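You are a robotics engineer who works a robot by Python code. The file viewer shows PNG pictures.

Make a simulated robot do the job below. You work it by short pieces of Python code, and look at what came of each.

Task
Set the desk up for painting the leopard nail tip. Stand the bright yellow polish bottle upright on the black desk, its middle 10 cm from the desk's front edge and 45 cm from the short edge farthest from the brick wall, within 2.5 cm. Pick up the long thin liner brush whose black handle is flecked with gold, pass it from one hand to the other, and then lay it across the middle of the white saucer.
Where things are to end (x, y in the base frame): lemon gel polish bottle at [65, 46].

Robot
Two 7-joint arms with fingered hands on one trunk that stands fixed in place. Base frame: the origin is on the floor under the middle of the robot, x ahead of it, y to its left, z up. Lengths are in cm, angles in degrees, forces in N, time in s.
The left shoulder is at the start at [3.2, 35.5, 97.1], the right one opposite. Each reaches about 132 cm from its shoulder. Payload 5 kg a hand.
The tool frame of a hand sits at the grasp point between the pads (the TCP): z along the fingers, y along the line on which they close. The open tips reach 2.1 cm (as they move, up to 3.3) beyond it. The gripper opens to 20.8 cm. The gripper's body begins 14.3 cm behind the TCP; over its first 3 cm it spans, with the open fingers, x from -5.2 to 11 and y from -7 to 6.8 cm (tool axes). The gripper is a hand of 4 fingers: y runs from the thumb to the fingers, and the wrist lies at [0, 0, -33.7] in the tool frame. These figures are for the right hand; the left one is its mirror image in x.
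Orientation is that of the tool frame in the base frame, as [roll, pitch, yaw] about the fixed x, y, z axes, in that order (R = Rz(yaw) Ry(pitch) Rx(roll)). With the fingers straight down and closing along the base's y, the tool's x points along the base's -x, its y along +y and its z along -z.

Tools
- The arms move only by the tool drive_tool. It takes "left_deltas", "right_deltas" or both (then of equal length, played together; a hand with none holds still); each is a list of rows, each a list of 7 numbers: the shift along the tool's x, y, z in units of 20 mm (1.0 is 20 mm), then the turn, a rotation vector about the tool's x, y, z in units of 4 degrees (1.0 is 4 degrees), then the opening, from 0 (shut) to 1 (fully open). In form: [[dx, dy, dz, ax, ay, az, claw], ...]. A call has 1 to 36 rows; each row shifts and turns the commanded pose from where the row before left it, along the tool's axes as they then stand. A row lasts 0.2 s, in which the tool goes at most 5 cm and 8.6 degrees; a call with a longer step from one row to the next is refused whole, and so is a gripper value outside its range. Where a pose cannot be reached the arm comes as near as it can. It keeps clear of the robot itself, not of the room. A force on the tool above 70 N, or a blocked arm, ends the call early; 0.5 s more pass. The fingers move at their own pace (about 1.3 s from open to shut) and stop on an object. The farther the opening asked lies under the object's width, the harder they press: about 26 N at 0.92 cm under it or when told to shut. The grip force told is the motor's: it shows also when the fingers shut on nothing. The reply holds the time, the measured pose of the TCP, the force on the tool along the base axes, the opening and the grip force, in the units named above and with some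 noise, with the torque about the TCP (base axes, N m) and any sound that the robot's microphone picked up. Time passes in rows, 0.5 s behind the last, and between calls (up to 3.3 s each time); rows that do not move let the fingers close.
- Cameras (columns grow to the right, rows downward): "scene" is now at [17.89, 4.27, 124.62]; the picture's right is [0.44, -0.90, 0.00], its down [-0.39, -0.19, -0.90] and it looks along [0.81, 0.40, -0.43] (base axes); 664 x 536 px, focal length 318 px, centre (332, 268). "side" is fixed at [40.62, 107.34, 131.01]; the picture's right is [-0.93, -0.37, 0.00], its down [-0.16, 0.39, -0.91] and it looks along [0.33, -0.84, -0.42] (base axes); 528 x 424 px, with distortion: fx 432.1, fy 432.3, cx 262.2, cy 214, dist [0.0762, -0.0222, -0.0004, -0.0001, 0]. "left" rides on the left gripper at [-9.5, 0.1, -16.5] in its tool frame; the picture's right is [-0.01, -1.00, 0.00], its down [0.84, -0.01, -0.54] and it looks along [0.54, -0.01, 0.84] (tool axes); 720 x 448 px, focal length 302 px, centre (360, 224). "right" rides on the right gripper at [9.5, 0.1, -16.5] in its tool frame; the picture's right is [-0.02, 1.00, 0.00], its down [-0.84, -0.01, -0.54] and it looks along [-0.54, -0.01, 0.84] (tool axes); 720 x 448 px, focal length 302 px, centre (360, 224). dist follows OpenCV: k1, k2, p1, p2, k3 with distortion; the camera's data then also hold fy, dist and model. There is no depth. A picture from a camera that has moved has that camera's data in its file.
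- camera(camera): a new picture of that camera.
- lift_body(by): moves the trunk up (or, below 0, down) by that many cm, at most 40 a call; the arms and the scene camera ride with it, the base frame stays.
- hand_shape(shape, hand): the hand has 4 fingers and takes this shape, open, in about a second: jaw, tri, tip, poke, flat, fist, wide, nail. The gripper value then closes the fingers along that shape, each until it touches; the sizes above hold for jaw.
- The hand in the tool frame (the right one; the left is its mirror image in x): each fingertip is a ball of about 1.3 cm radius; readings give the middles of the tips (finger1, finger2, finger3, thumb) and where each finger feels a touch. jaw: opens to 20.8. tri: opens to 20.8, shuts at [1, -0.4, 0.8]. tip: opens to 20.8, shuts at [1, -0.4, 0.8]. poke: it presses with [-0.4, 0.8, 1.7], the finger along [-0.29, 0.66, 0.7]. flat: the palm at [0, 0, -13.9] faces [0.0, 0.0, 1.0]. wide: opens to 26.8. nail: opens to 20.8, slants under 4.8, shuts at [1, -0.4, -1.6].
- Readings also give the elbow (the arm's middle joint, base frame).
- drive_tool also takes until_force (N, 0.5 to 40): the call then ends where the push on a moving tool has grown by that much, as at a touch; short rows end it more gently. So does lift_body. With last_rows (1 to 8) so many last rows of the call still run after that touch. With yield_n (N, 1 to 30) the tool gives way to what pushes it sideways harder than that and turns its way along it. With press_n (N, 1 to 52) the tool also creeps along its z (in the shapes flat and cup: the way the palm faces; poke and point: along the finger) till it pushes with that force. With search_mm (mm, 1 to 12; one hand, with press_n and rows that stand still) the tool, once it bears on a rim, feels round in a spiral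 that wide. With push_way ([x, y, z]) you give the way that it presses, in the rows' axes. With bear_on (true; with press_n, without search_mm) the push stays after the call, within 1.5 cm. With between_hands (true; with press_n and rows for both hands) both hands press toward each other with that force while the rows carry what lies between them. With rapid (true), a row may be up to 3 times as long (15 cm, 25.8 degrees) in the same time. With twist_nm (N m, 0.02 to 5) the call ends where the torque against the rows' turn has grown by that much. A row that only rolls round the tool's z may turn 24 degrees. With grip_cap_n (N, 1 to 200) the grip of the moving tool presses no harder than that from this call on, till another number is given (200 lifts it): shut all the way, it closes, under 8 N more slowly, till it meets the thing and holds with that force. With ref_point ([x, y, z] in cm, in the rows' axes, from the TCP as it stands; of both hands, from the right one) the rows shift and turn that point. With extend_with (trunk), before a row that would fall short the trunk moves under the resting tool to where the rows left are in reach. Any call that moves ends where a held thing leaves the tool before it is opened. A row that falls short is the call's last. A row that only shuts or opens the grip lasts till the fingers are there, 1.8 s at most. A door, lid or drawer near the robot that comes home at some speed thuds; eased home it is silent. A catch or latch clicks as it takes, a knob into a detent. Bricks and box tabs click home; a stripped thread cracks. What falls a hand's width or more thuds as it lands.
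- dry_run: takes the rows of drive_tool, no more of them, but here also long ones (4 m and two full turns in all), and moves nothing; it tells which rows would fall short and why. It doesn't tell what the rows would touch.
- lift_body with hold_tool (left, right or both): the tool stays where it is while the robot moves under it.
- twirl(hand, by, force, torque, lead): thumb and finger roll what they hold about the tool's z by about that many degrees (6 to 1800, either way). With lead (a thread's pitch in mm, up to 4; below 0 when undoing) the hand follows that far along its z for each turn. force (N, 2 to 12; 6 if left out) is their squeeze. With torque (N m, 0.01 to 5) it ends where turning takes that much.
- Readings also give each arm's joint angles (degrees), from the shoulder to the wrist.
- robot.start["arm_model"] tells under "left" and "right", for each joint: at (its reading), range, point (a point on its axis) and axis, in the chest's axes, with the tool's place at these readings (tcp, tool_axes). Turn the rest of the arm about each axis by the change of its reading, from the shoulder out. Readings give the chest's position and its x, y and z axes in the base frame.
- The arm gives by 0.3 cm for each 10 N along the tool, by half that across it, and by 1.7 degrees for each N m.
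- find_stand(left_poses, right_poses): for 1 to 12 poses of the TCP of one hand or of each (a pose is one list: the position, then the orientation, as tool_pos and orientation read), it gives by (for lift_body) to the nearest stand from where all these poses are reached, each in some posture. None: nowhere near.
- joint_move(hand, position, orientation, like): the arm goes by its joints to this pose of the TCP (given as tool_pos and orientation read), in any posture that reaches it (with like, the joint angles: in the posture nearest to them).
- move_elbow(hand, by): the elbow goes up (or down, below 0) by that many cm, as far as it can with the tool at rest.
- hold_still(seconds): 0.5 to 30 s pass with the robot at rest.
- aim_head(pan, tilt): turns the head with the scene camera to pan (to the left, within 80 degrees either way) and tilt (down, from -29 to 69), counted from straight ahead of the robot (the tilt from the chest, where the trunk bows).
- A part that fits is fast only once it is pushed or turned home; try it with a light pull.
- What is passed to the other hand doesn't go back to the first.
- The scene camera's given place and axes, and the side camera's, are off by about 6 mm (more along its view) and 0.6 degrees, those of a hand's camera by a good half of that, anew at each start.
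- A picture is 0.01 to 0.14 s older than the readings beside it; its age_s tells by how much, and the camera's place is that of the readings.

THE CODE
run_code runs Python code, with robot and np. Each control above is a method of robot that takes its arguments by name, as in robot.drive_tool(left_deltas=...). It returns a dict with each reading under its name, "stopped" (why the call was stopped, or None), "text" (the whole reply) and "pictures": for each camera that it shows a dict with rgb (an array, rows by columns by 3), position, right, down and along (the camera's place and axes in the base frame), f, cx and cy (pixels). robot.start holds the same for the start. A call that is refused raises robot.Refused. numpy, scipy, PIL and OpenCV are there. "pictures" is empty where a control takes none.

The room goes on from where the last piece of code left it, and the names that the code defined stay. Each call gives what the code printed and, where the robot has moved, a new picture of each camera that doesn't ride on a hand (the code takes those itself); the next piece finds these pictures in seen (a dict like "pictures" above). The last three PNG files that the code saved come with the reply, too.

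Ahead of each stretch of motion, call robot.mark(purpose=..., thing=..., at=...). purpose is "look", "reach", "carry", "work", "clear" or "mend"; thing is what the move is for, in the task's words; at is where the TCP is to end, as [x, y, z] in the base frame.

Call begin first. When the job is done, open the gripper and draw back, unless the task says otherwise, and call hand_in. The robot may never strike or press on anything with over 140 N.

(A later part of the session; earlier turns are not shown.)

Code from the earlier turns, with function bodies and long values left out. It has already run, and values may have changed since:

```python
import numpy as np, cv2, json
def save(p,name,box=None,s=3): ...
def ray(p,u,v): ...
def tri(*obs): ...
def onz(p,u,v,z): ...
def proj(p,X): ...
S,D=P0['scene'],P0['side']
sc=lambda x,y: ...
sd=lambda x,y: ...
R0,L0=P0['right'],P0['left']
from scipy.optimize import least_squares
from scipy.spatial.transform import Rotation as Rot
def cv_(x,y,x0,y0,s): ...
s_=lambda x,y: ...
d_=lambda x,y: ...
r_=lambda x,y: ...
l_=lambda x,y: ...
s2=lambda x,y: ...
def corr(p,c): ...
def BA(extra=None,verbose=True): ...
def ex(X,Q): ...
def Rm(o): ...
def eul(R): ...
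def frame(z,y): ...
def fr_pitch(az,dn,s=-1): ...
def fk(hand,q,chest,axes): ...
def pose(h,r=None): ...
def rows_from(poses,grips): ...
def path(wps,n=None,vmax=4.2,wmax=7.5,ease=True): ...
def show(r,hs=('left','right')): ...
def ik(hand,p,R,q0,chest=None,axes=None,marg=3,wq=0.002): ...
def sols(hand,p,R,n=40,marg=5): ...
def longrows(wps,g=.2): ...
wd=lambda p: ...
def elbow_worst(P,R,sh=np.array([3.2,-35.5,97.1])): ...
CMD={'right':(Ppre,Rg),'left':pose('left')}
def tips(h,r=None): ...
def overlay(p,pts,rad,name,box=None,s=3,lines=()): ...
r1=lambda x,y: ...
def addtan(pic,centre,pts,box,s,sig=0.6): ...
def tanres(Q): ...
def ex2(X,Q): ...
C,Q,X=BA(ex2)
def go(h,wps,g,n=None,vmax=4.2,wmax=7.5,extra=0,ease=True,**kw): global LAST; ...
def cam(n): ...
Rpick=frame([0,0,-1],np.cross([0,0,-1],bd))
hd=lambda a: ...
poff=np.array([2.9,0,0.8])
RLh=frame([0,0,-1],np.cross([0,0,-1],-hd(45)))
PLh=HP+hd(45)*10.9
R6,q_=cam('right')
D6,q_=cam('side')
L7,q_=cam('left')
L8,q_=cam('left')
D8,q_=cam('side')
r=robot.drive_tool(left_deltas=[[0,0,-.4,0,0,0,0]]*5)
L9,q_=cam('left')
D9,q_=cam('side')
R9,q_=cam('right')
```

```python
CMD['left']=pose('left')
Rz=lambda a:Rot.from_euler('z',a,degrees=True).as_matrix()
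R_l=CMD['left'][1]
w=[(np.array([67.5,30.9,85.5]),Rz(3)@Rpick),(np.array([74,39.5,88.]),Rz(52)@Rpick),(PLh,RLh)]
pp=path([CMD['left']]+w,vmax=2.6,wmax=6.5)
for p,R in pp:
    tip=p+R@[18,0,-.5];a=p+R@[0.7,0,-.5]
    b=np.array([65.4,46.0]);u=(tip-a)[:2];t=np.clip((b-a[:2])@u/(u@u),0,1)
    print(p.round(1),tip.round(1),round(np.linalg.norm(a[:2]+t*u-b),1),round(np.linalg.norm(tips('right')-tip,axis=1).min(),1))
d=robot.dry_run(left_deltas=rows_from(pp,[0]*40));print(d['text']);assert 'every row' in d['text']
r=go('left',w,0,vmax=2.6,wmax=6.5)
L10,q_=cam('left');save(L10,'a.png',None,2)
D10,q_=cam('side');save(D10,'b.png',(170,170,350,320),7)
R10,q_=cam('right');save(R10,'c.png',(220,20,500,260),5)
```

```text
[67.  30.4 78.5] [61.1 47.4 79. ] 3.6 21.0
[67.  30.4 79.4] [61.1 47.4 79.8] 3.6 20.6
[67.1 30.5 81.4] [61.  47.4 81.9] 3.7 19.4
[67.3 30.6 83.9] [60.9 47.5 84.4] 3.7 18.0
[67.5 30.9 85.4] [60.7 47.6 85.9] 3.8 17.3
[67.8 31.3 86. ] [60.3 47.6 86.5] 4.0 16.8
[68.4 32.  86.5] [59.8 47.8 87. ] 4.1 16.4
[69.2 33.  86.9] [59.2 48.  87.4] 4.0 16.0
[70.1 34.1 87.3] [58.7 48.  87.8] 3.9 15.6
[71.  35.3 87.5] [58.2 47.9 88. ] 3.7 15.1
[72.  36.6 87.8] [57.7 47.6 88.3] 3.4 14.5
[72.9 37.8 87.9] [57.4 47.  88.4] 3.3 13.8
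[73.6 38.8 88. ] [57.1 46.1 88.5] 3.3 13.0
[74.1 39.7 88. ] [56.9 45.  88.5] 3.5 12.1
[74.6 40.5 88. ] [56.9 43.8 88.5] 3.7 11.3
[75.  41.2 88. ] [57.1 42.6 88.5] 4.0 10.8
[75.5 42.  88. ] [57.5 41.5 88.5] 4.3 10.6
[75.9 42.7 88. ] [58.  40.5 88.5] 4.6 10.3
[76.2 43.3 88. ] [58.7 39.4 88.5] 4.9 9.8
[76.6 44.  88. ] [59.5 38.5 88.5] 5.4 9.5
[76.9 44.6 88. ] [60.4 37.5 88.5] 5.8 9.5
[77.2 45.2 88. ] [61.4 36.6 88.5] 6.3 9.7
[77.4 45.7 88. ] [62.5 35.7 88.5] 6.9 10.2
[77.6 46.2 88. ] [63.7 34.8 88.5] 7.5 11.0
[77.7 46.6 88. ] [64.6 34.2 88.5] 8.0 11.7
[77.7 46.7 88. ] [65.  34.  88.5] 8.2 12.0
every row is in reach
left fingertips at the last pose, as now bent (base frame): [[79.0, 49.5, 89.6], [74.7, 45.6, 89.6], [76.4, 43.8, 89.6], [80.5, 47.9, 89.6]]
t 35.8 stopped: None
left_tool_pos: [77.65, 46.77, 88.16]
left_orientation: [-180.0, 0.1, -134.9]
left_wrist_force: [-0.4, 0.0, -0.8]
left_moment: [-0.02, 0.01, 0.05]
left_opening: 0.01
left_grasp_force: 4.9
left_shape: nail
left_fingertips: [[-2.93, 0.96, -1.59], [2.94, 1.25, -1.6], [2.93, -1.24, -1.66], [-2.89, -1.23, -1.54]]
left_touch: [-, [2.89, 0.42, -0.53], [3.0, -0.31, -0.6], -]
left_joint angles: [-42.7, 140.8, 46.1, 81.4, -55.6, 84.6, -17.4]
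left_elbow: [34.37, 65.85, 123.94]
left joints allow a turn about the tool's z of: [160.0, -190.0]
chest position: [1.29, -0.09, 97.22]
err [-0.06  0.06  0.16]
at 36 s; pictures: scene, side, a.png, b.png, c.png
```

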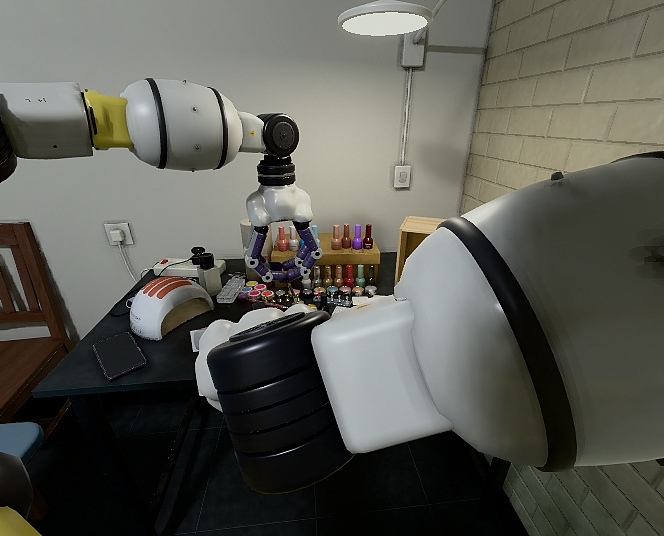

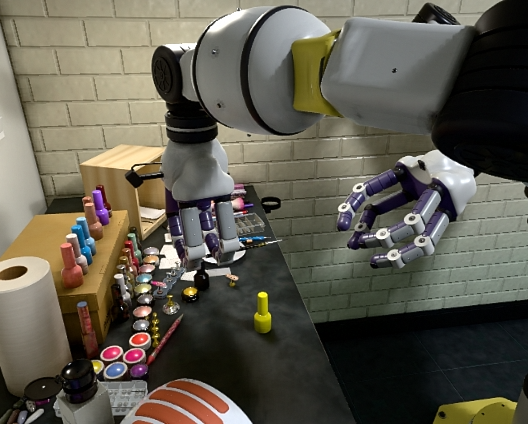

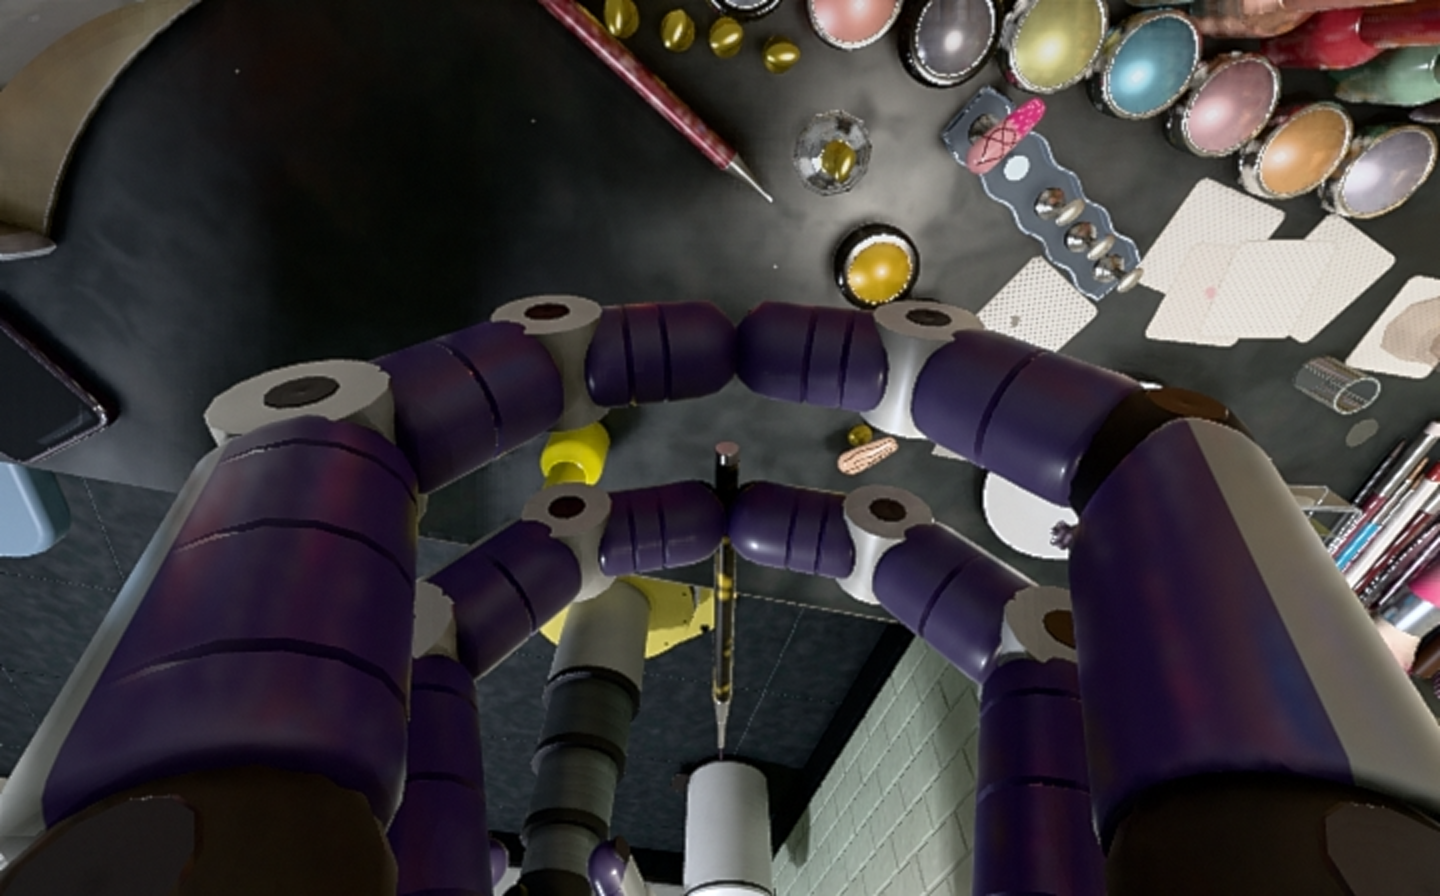

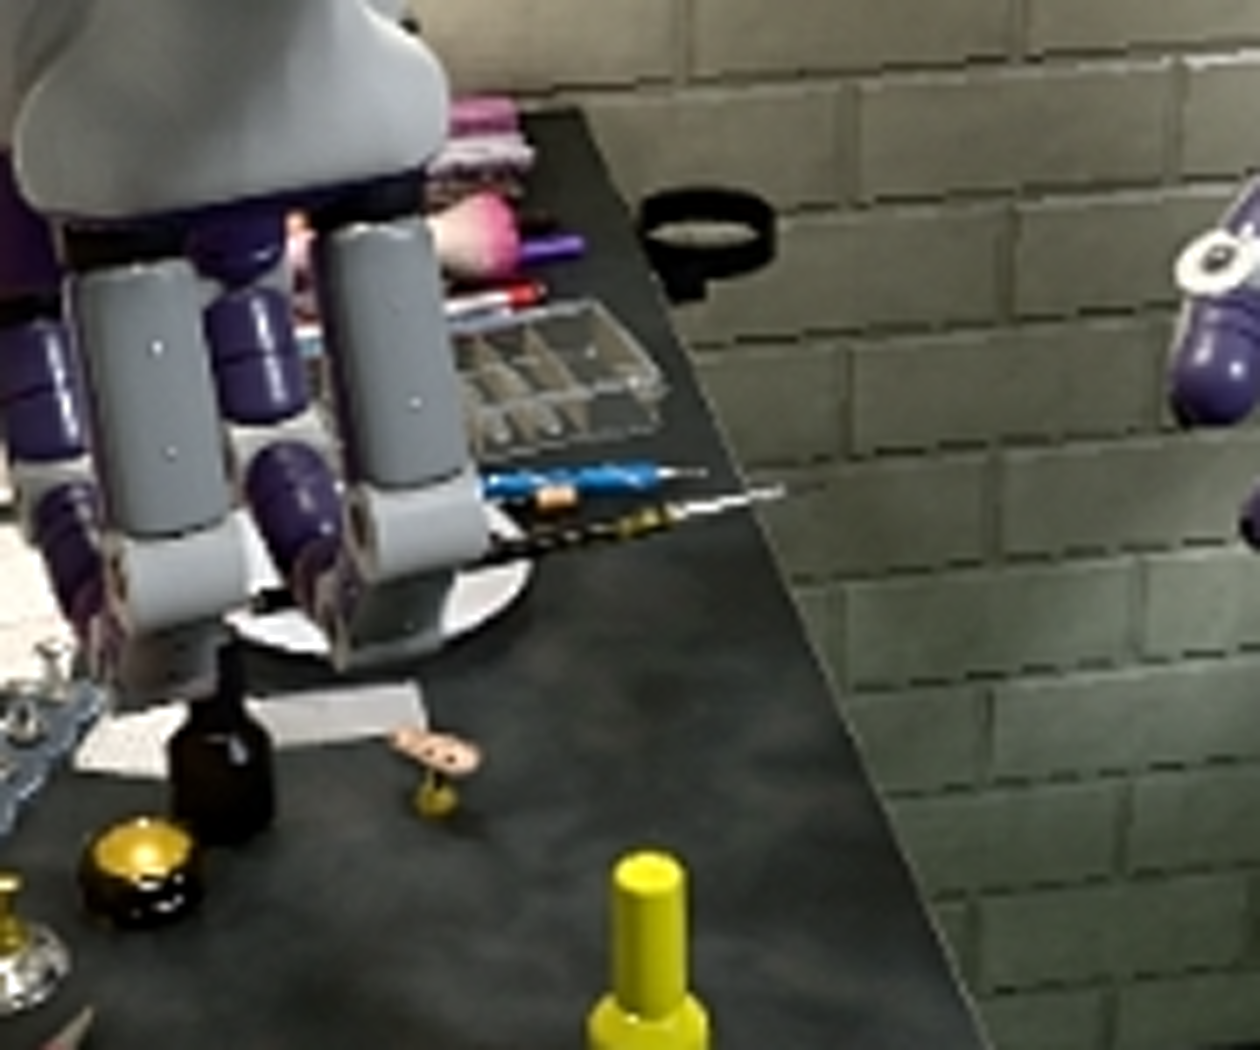

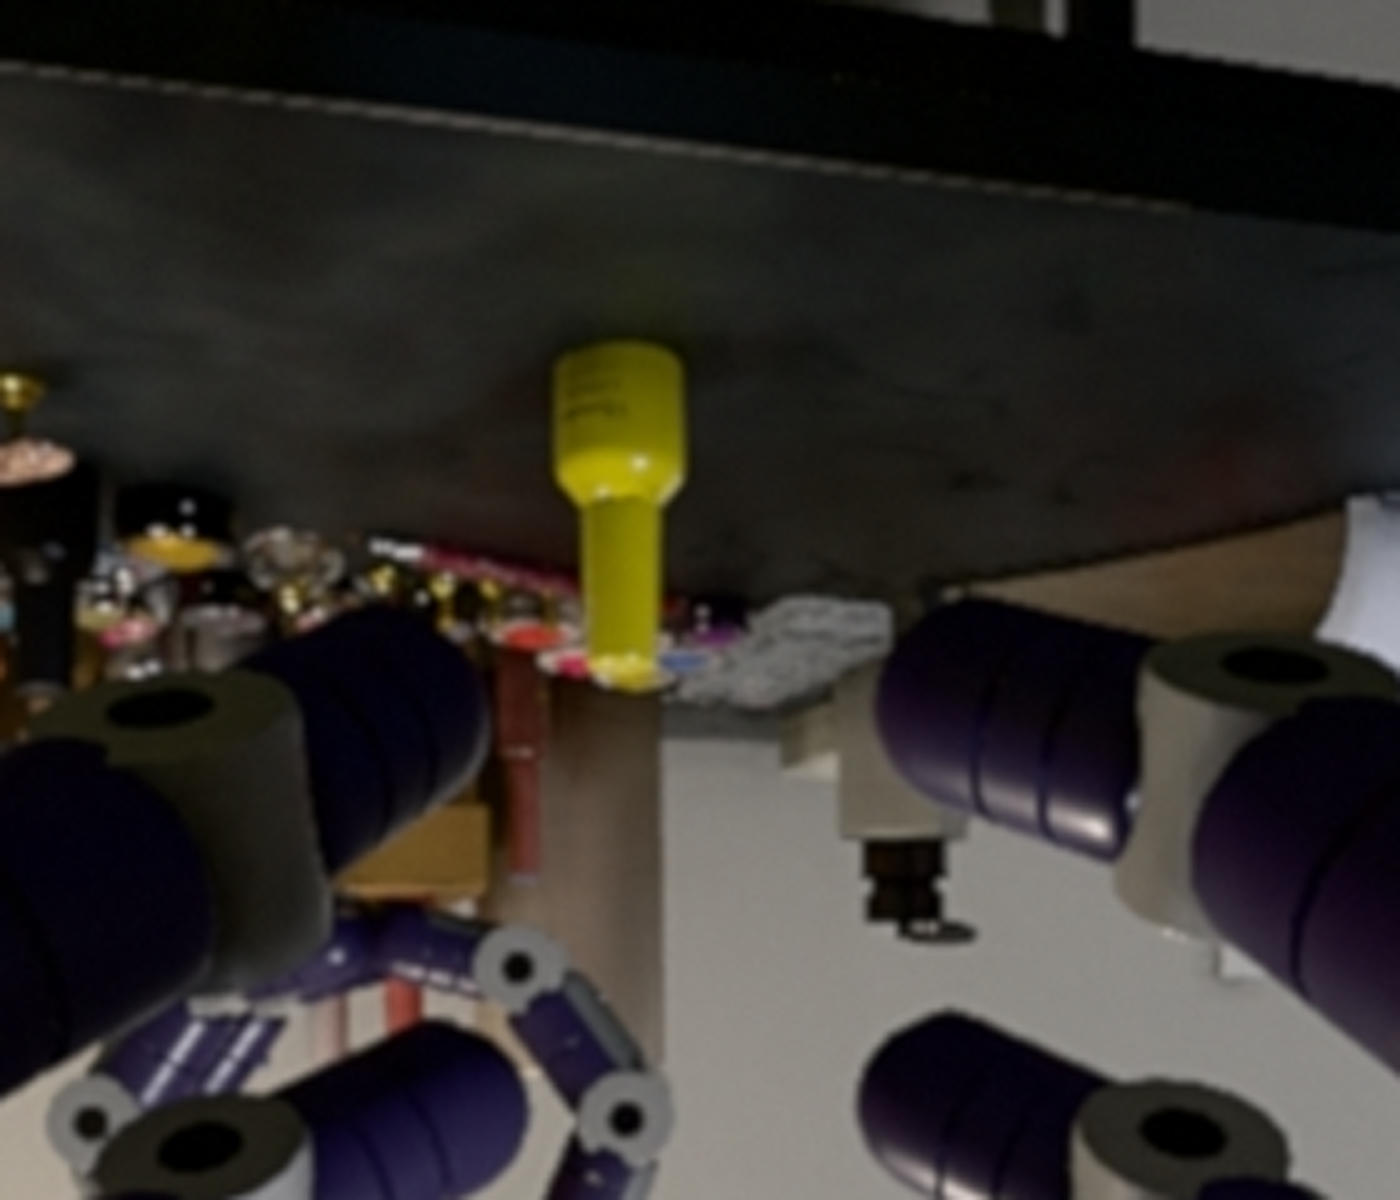

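```python
pL,RL=pose('left')
def toolcam(h,pic,r=None,dp=(0,0,0)):
    p,R=pose(h,r);q=dict(pic)
    q['position']=p+R@(np.array([-9.5 if h=='left' else 9.5,0.1,-16.5])+dp);return q
ql=toolcam('left',L10,dp=(0.1,0.2,0));qd=corr(D10,C['side'])
overlay(ql,tips('left'),1.27,'a.png',(260,120,460,400),4)
BP={}
for nm,a,b in (('butt',(727,449),(253,603)),('f0',(722,702),(672,514)),('f1',(721,748),(783,490))):
    Xp,e_=tri((ql,*cv_(*a,0,0,2)),(qd,*cv_(*b,170,170,7)));BP[nm]=Xp
    o,d=ray(qd,*cv_(*b,170,170,7));t=((pL+RL[:,1]*.05)-o)@RL[:,1]/(d@RL[:,1])
    print(nm,Xp,e_,RL.T@(Xp-pL),'| plane',RL.T@(o+t*d-pL))
overlay(qd,tips('left'),1.27,'b.png',(170,200,300,290),9,lines=[(pL+RL@[0.7,0.05,-.5],pL+RL@[16.9,0.05,-.5])])
```

```text
butt [77.05 46.05 88.73] [0.13, 0.13] [ 0.93 -0.08 -0.57] | plane [ 1.    0.05 -0.74]
f0 [68.22 37.16 88.76] [0.04, 0.04] [13.46 -0.1  -0.62] | plane [13.37  0.05 -0.68]
f1 [65.76 34.65 88.72] [0.01, 0.01] [16.98 -0.13 -0.59] | plane [16.89  0.05 -0.69]
at 36 s; pictures: a.png, b.png
```

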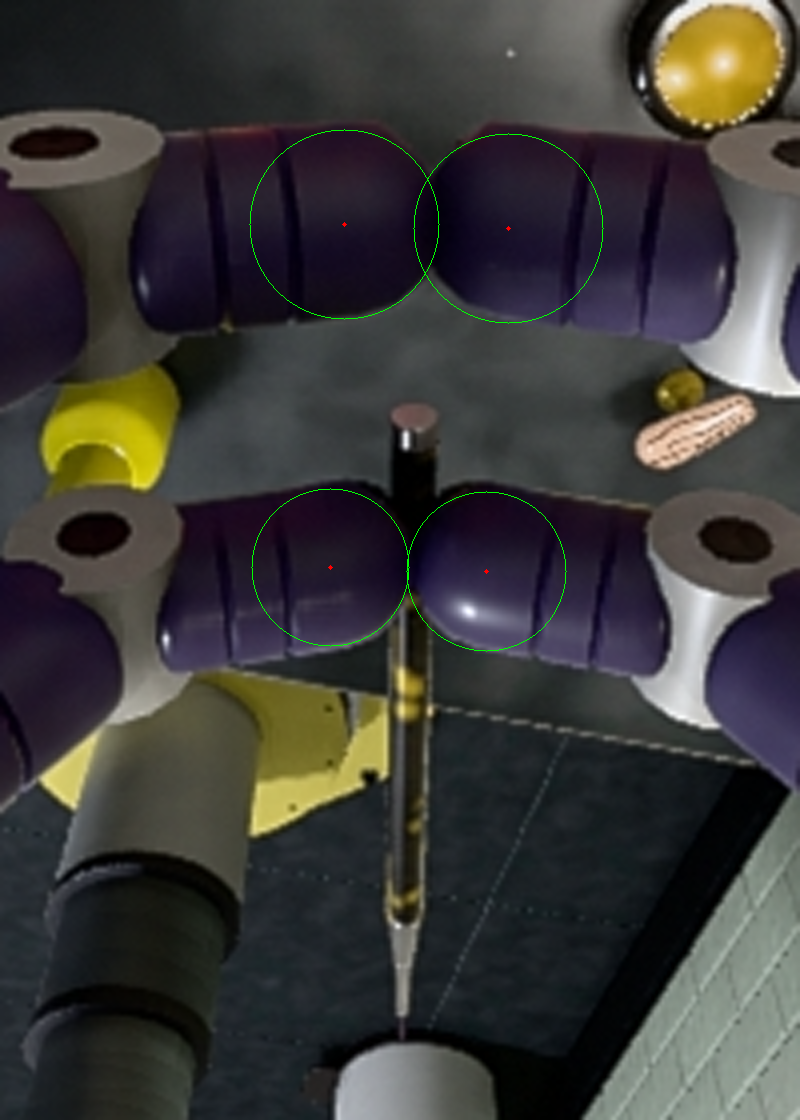

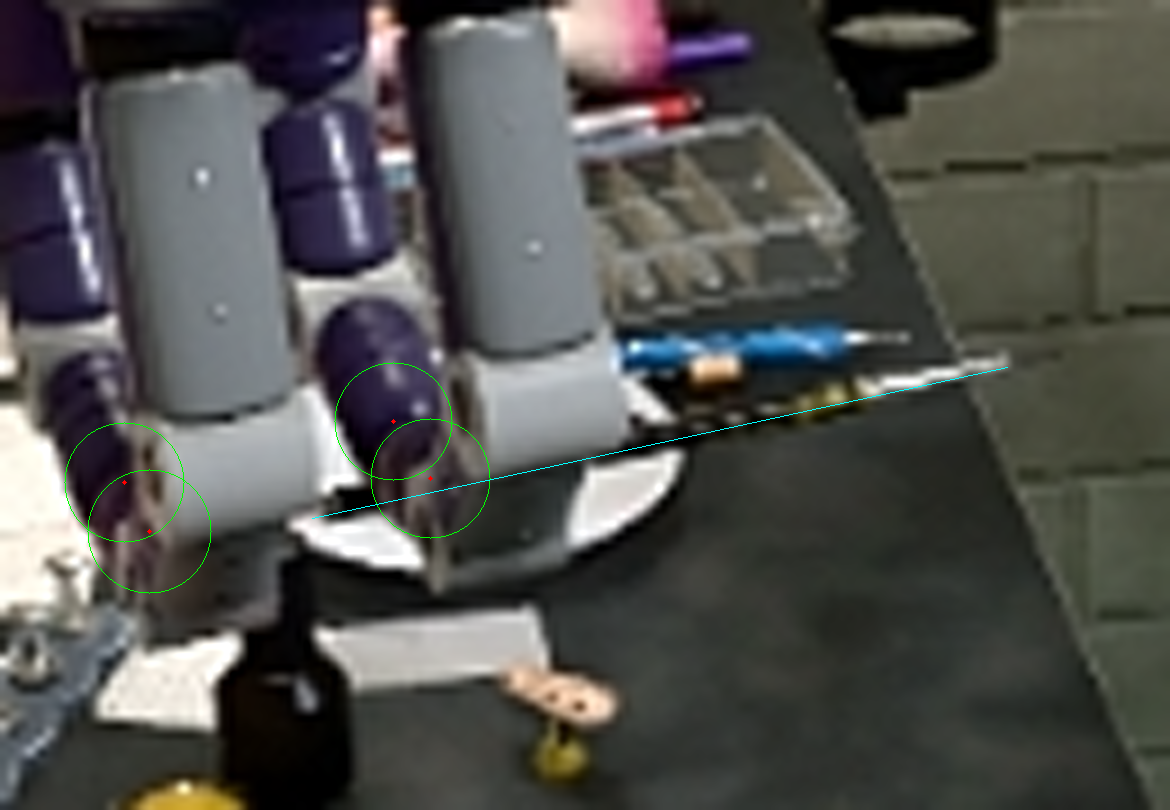

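```python
save(R0,'a.png',(405,180,475,245),14)
save(D6,'b.png',(190,230,255,270),16)
save(R6,'c.png',(30,55,180,130),8)
```

```text
at 36 s; pictures: a.png, b.png, c.png
```

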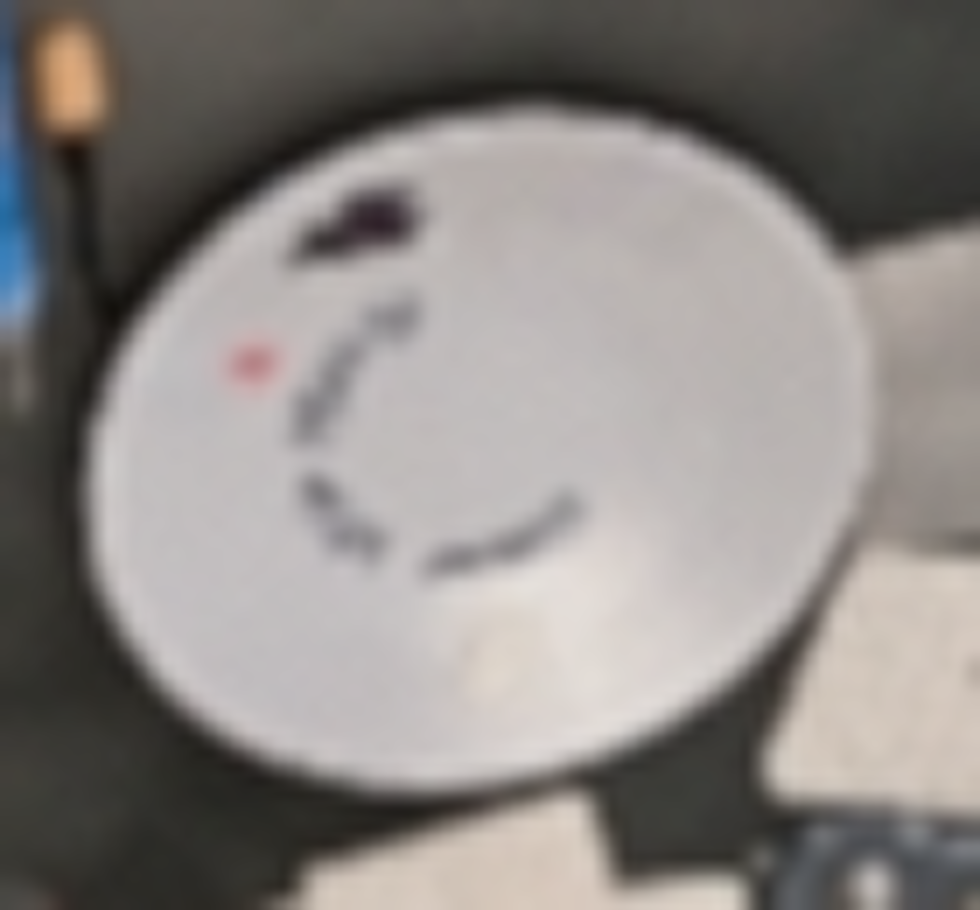

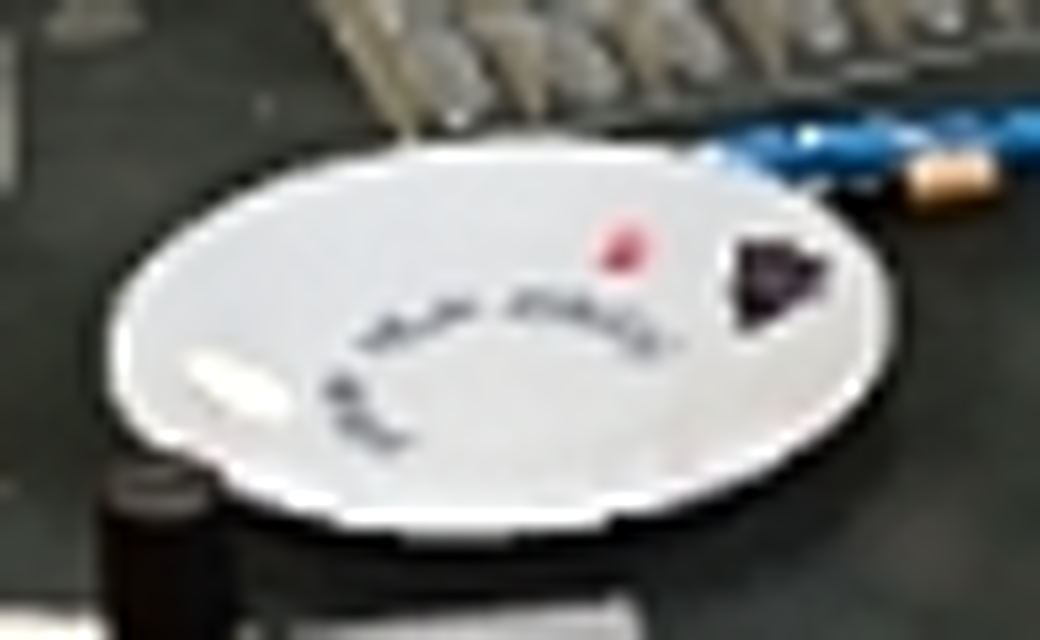

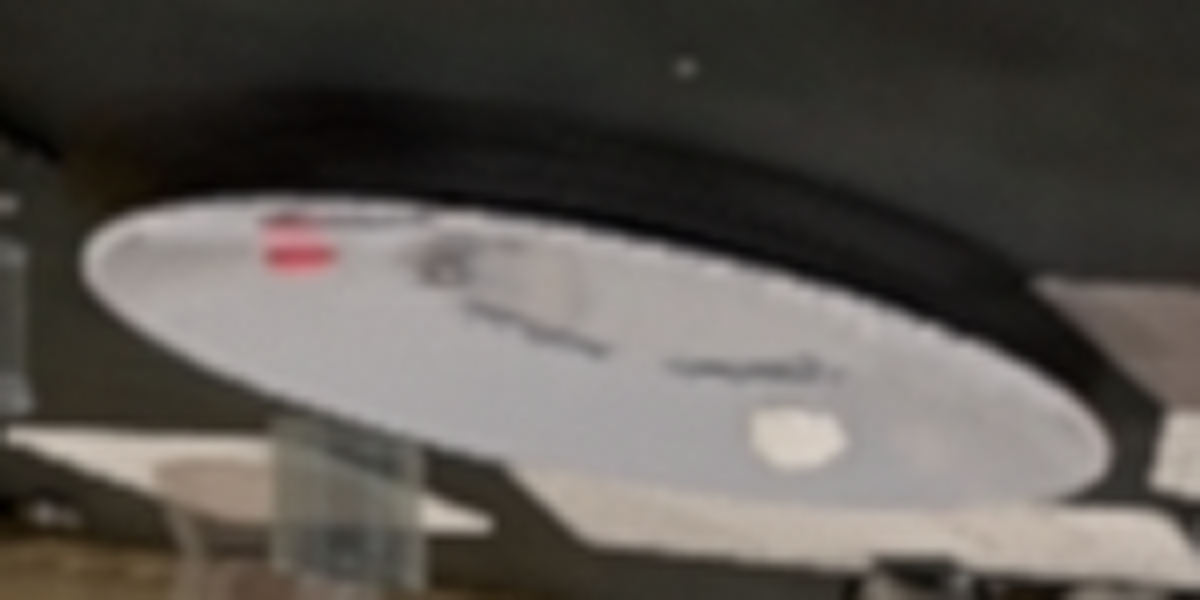

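```python
save(S,'a.png',(345,300,405,342),16)
save(L7,'b.png',(0,0,210,120),6)
```

```text
at 36 s; pictures: a.png, b.png
```

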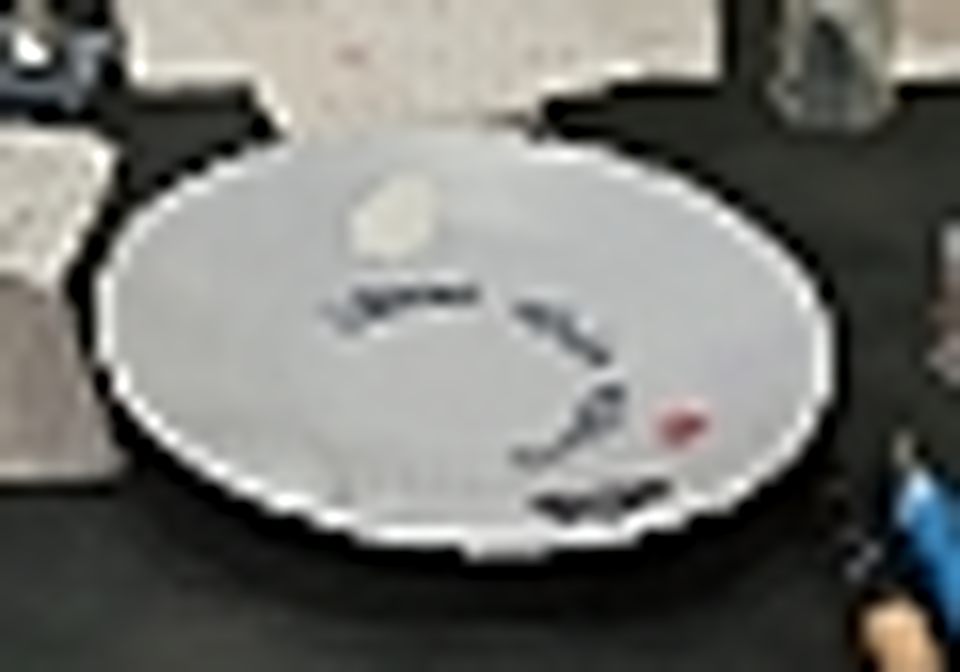

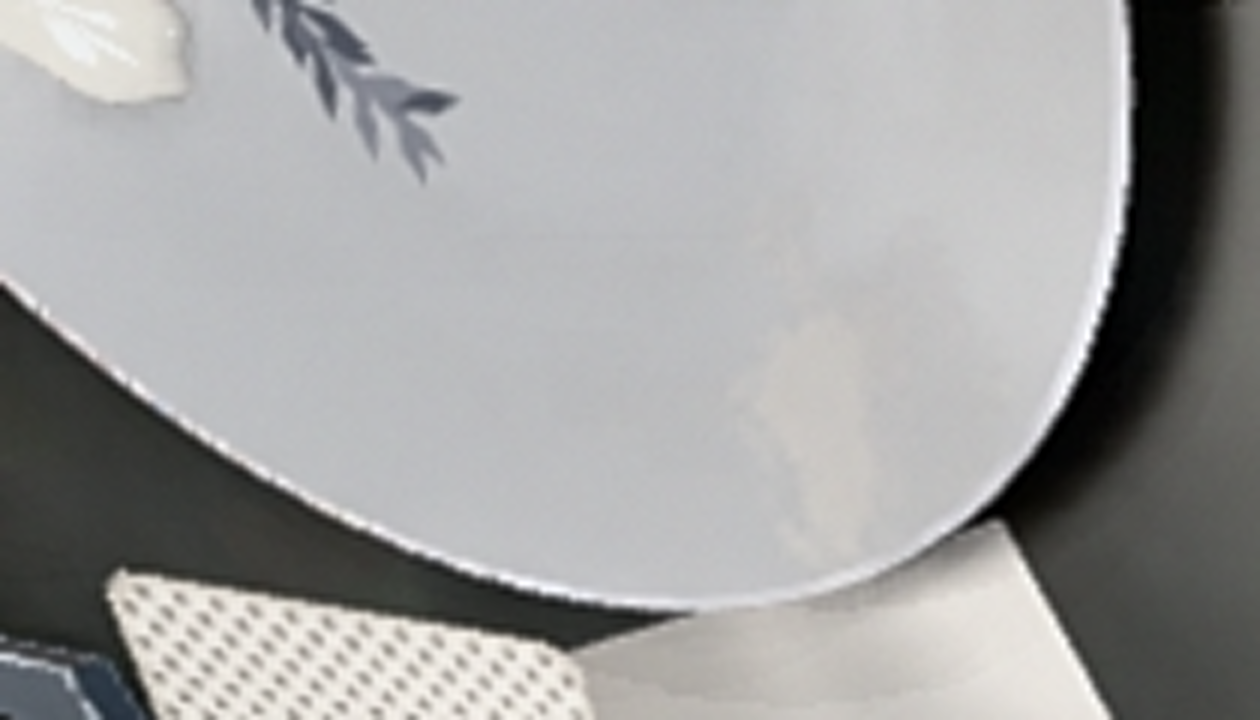

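```python
q6=corr(R6,C['right'])
views=[(Q['R0'],(405,180),14,[(85,490),(150,300),(300,165),(530,108),(750,165),(872,390),(800,605),(620,745),(420,790),(200,725)]),
(Q['D0'],(190,230),16,[(108,350),(200,218),(380,152),(540,140),(820,208),(892,320),(800,450),(620,515),(430,535),(250,500)]),
(q6,(30,55),8,[(82,262),(150,210),(300,196),(600,228),(900,312),(1080,405),(1112,455),(420,440),(200,360)]),
(Q['S0'],(345,300),16,[(95,320),(160,200),(620,150),(780,245),(835,370),(760,490),(500,555),(250,495)]),
(L7,(0,0),6,[(0,288),(200,440),(400,548),(680,610),(900,562),(1060,420),(1125,220),(1132,30)])]
def fres(x):
    return np.array([np.linalg.norm(onz(p,*cv_(u,v,b[0],b[1],s),x[2])[:2]-x[:2])-x[3] for p,b,s,pts in views for u,v in pts])
s=least_squares(fres,[85,24.3,76.3,6],diff_step=1e-3,loss='soft_l1',f_scale=.2);print(s.x,s.fun.std());SA=s.x
def v(i,x,y): p,b,sc_,_=views[i];return (p,*cv_(x,y,b[0],b[1],sc_))
for nm,o in dict(leafA_end=[v(0,572,508),v(1,400,440),v(2,825,372),v(3,342,320),v(4,425,135)],
  gapAB=[v(0,405,563),v(1,350,365),v(2,638,360),v(3,497,303)],
  gapBC=[v(0,308,462),v(1,492,305),v(3,615,378)],
  white=[v(0,497,660),v(1,240,385),v(2,798,437),v(3,395,218)],
  red=[v(0,253,364),v(1,622,252),v(2,298,257),v(3,682,427)]).items():
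    Xp,e_=tri(*o);print(nm,Xp,e_,'r',np.linalg.norm(Xp[:2]-SA[:2]).round(2))
HPb=pL+RL@[10.6,-0.03,-0.62]
Rh=fr_pitch(45.1,40,1);Ph=HPb+[0,0,0.25]-Rh@poff
wR=[(Ph-8*Rh[:,2]+[0,0,-1.5],Rh),(Ph,Rh)]
pp=path([CMD['right']]+wR,vmax=3.2)
print(HPb,Ph,len(pp),min(elbow_worst(*w_)[2] for w_ in pp))
for p,R in pp: print(RL.T@(p+R@poff-pL))
print(robot.dry_run(right_deltas=rows_from(pp,[.12]*40))['text'])
```

```text
[85.21 24.36 76.59  6.16] 0.1069615358643602
leafA_end [85.87 26.69 75.62] [0.19, 0.05, 0.13, 0.07, 0.11] r 2.42
gapAB [87.81 24.55 75.42] [0.07, 0.02, 0.12, 0.09] r 2.61
gapBC [86.54 22.1  75.39] [0.06, 0.04, 0.08] r 2.62
white [88.68 26.65 75.97] [0.21, 0.08, 0.15, 0.1] r 4.16
red [84.99 20.48 75.87] [0.1, 0.02, 0.12, 0.04] r 3.89
[70.19 39.24 88.76] [71.07 40.13 91.75] 12 15.616799193358965
[30.13  9.87 -0.01]
[29.45  9.18 -0.6 ]
[27.89  7.67 -1.78]
[25.7   5.74 -3.01]
[23.56  4.05 -3.8 ]
[21.48  2.6  -4.25]
[19.45  1.36 -4.46]
[17.49  0.33 -4.52]
[15.47 -0.39 -4.24]
[13.08 -0.4  -2.84]
[11.33 -0.16 -1.48]
[10.6  -0.03 -0.87]
every row is in reach
right fingertips at the last pose, as now bent (base frame): [[67.7, 41.8, 89.0], [70.3, 44.4, 93.5], [75.2, 39.5, 93.5], [72.7, 36.8, 89.1]]
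at 36 s; pictures: scene, side
```

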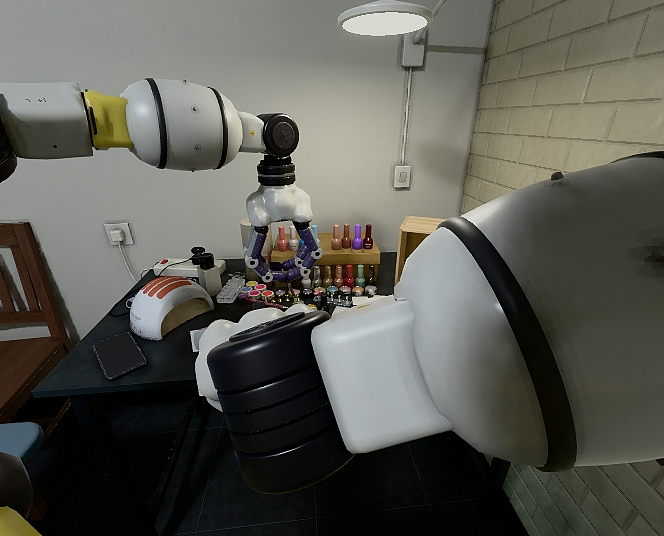

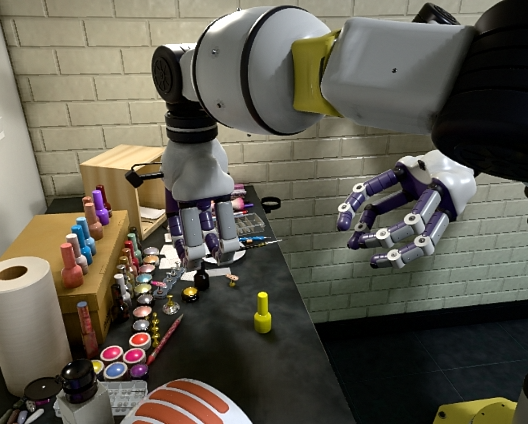

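```python
Ph=HPb+[0,0,0.2]-Rh@poff
wR=[(Ph-8*Rh[:,2]+[0,0,-1.5]+0.4*Rh[:,1]*-1,Rh),(Ph,Rh)]
print([ (RL.T@(p+R@poff-pL)).round(1).tolist() for p,R in path([CMD['right']]+wR,vmax=3.0)][-6:])
robot.mark(purpose='reach',thing='liner brush',at=[float(v) for v in Ph])
r=go('right',wR,lambda m:np.r_[np.linspace(.2,.13,4),[.13]*(m-4)],vmax=3.0)
show(r,('left',))
pL,RL=pose('left');print('right tips in left frame',(tips('right')-pL)@RL)
L11,_=cam('left');ql=toolcam('left',L11,dp=(0.1,0.2,0));overlay(ql,tips('right'),1.27,'a.png',(260,200,460,440),5)
D11,q_=cam('side');overlay(q_,tips('right'),1.27,'b.png',(190,190,320,290),9)
R11,q_=cam('right');qr=toolcam('right',R11,dp=(0.15,-0.05,0));overlay(qr,tips('right'),1.27,'c.png',(260,40,460,280),5,lines=[(pL+RL@[0.85,-.03,-.62],pL+RL@[16.9,-.03,-.62])])
```

```text
[[19.4, 1.0, -4.4], [17.5, -0.1, -4.5], [15.5, -0.7, -4.2], [13.1, -0.6, -2.8], [11.3, -0.2, -1.4], [10.6, -0.0, -0.8]]
t 38.4 stopped: None
right_tool_pos: [71.18, 40.25, 91.69]
right_orientation: [-179.8, 49.8, -134.7]
right_wrist_force: [-0.4, 0.6, -0.9]
right_moment: [-0.01, 0.03, -0.01]
right_opening: 2.63
right_grasp_force: 0.1
right_shape: tip
right_fingertips: [[2.87, 2.58, 0.74], [-2.9, 2.71, 0.83], [-2.97, -2.6, 0.94], [2.93, -2.55, 0.78]]
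right_joint angles: [119.1, -8.2, -98.1, 84.1, 74.1, -50.1, -27.7]
right_elbow: [48.18, -24.58, 118.48]
right joints allow a turn about the tool's z of: [220.0, -140.0]
chest position: [1.17, 0.07, 97.02]
err [ 0.11  0.12 -0.01]
t 38.4 stopped: None
left_tool_pos: [77.64, 46.78, 88.14]
left_orientation: [179.9, 0.1, -135.0]
left_wrist_force: [0.0, 0.4, 0.3]
left_moment: [0.03, -0.03, -0.02]
left_opening: 0.01
left_grasp_force: 4.4
left_shape: nail
left_fingertips: [[-2.93, 0.96, -1.59], [2.94, 1.25, -1.6], [2.93, -1.24, -1.66], [-2.89, -1.23, -1.54]]
left_touch: [-, [3.05, 0.41, -0.63], [2.98, -0.32, -0.58], -]
left_joint angles: [-42.6, 140.9, 46.1, 81.4, -55.6, 84.8, -17.6]
left_elbow: [34.37, 65.85, 123.94]
chest position: [1.17, 0.07, 97.02]
right tips in left frame [[10.48  2.52 -0.89]
 [ 6.68  2.68 -5.23]
 [ 6.53 -2.63 -5.23]
 [10.47 -2.61 -0.84]]
at 38 s; pictures: scene, side, a.png, b.png, c.png
```

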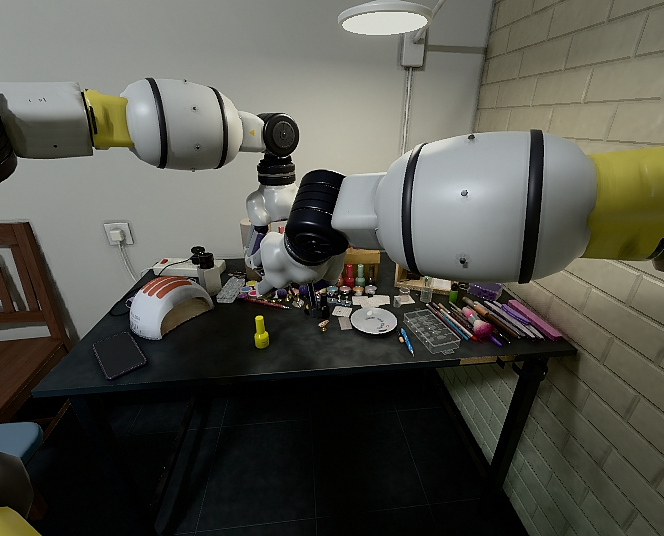

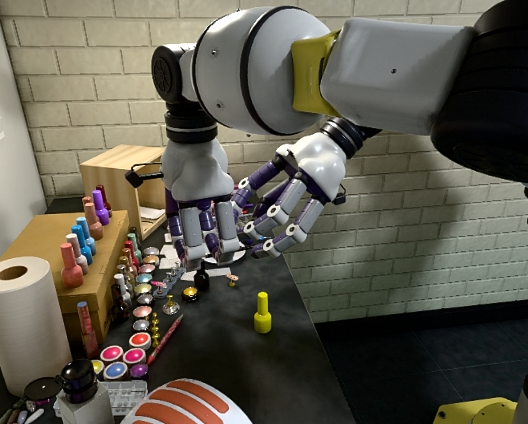

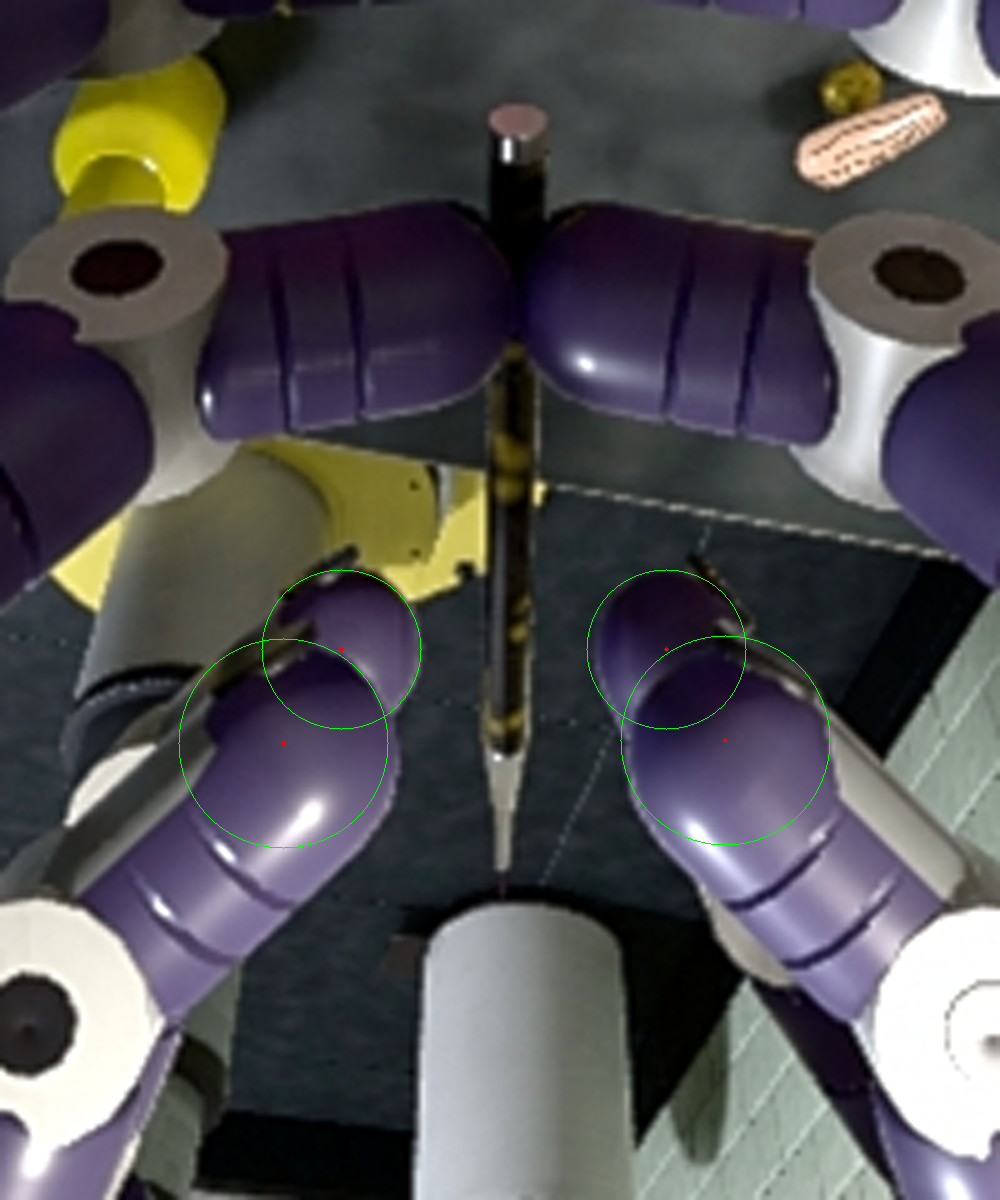

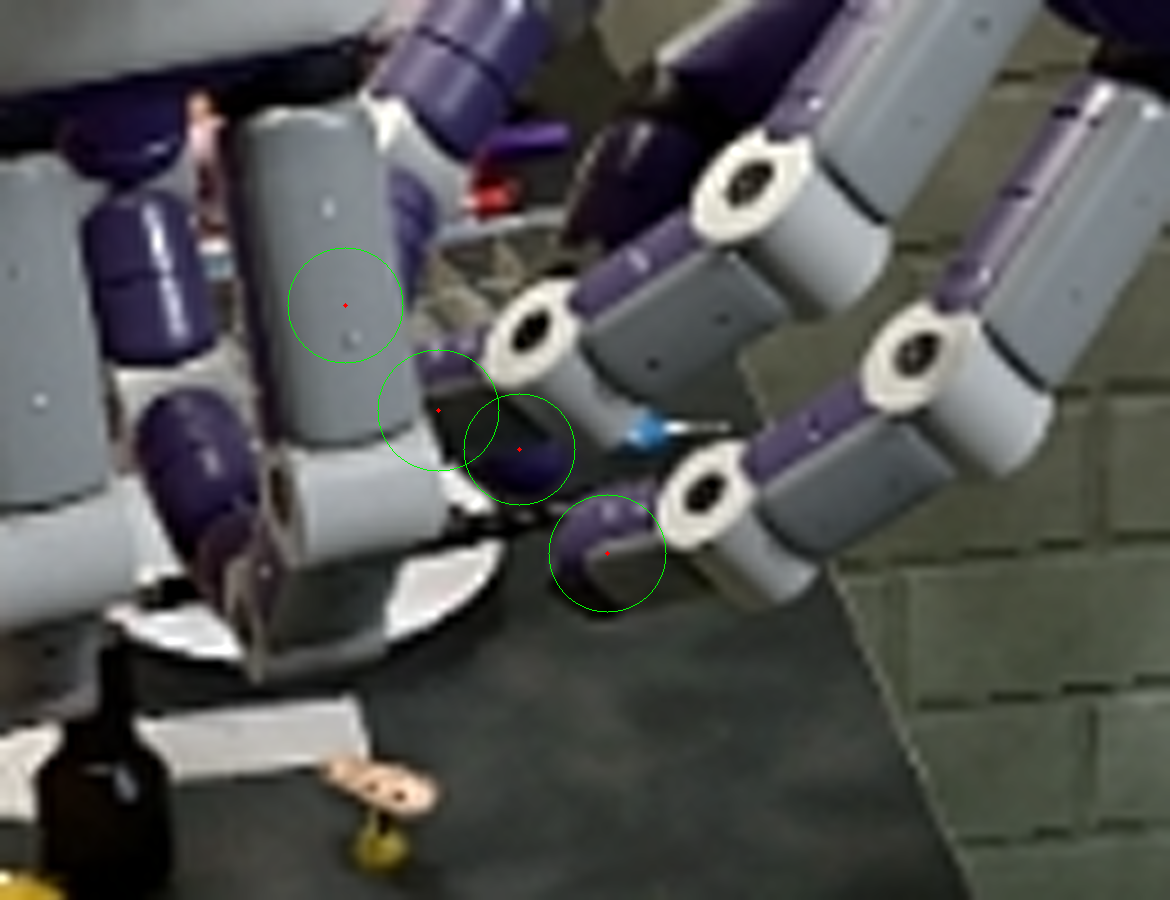

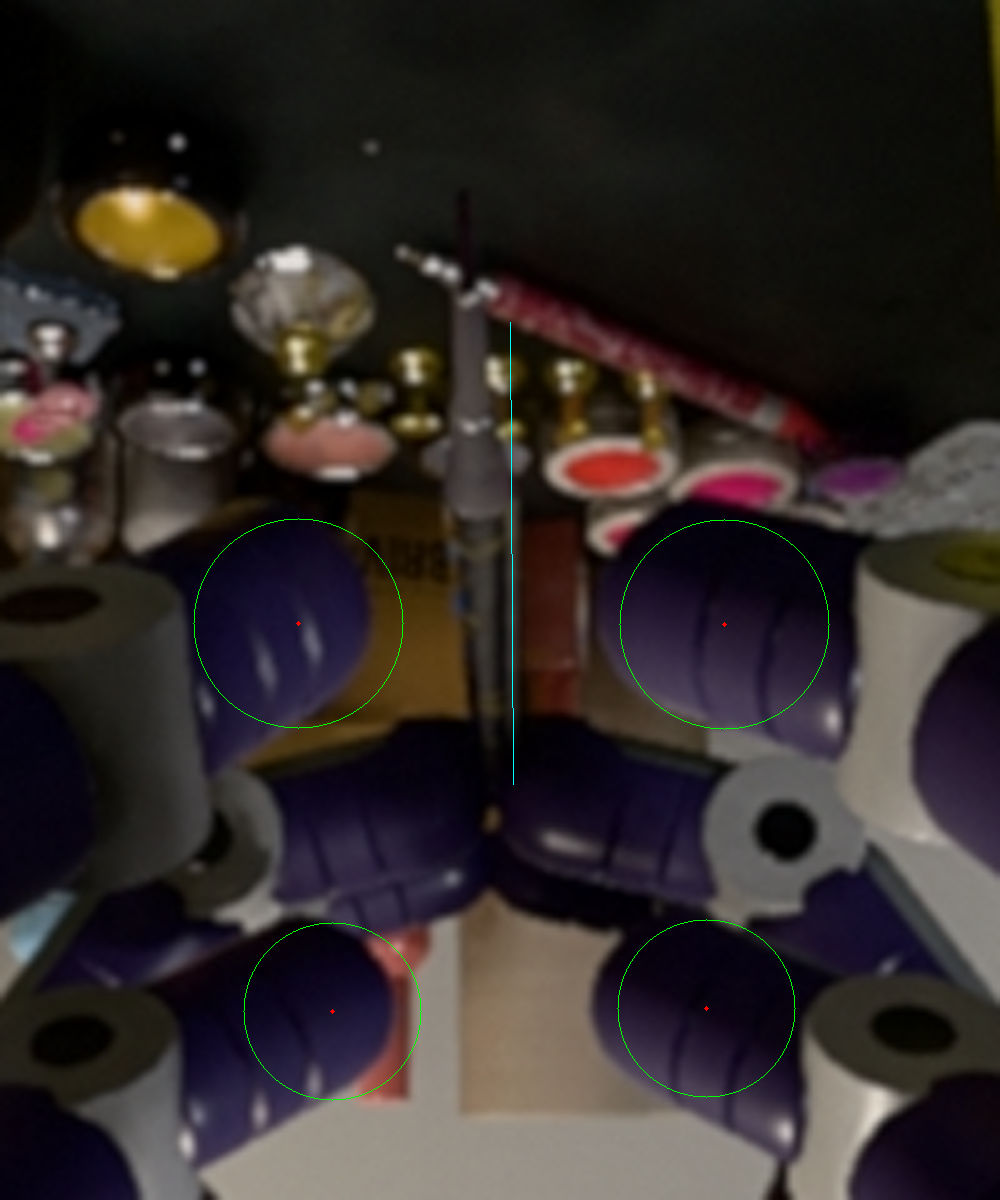

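```python
dd=Rh.T@np.array([0,0,-0.15])/2
r=robot.drive_tool(right_deltas=[[*map(float,dd),0,0,0,.13],[0,0,0,0,0,0,0],[0,0,0,0,0,0,0],[0,0,0,0,0,0,0]],grip_cap_n=7);LAST=r;show(r)
pL,RL=pose('left');print('right tips in left frame',(tips('right')-pL)@RL)
L11,_=cam('left');save(L11,'a.png',(260,200,460,440),4)
R11,q_=cam('right');save(R11,'c.png',(260,40,460,280),4)
```

```text
t 40.5 stopped: None
left_tool_pos: [77.64, 46.78, 88.12]
left_orientation: [180.0, 0.1, -135.0]
left_wrist_force: [0.1, 0.1, 1.2]
left_mean force: [-0.23, 0.57, 0.1]
left_moment: [0.02, -0.03, -0.04]
left_opening: 0.01
left_grasp_force: 5.2
left_shape: nail
left_fingertips: [[-2.93, 0.96, -1.59], [2.94, 1.25, -1.6], [2.93, -1.24, -1.66], [-2.89, -1.23, -1.54]]
left_touch: [-, [3.16, 0.45, -0.62], [2.86, -0.3, -0.64], -]
left_joint angles: [-42.6, 140.9, 46.1, 81.4, -55.6, 84.7, -17.6]
left_elbow: [34.37, 65.85, 123.94]
right_tool_pos: [70.96, 40.29, 91.63]
right_orientation: [-179.8, 50.0, -134.7]
right_wrist_force: [0.8, -0.2, 0.1]
right_mean force: [0.27, -0.11, -0.24]
right_moment: [-0.04, -0.03, 0.01]
right_opening: 0.05
right_grasp_force: 6.8
right_shape: tip
right_fingertips: [[2.86, 1.38, 0.92], [-2.91, 1.23, 0.83], [-2.89, -0.96, 0.75], [2.99, -1.31, 0.76]]
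right_touch: [[3.0, 0.44, 0.91], -, -, [3.03, -0.31, 0.93]]
right_joint angles: [119.0, -8.1, -98.2, 84.4, 73.7, -50.1, -27.3]
right_elbow: [48.23, -24.82, 118.32]
right joints allow a turn about the tool's z of: [220.0, -140.0]
chest position: [1.17, 0.07, 97.01]
right tips in left frame [[10.45  1.51 -0.74]
 [ 6.8   1.37 -5.21]
 [ 6.87 -0.82 -5.26]
 [10.65 -1.19 -0.75]]
at 41 s; pictures: scene, side, a.png, c.png
```

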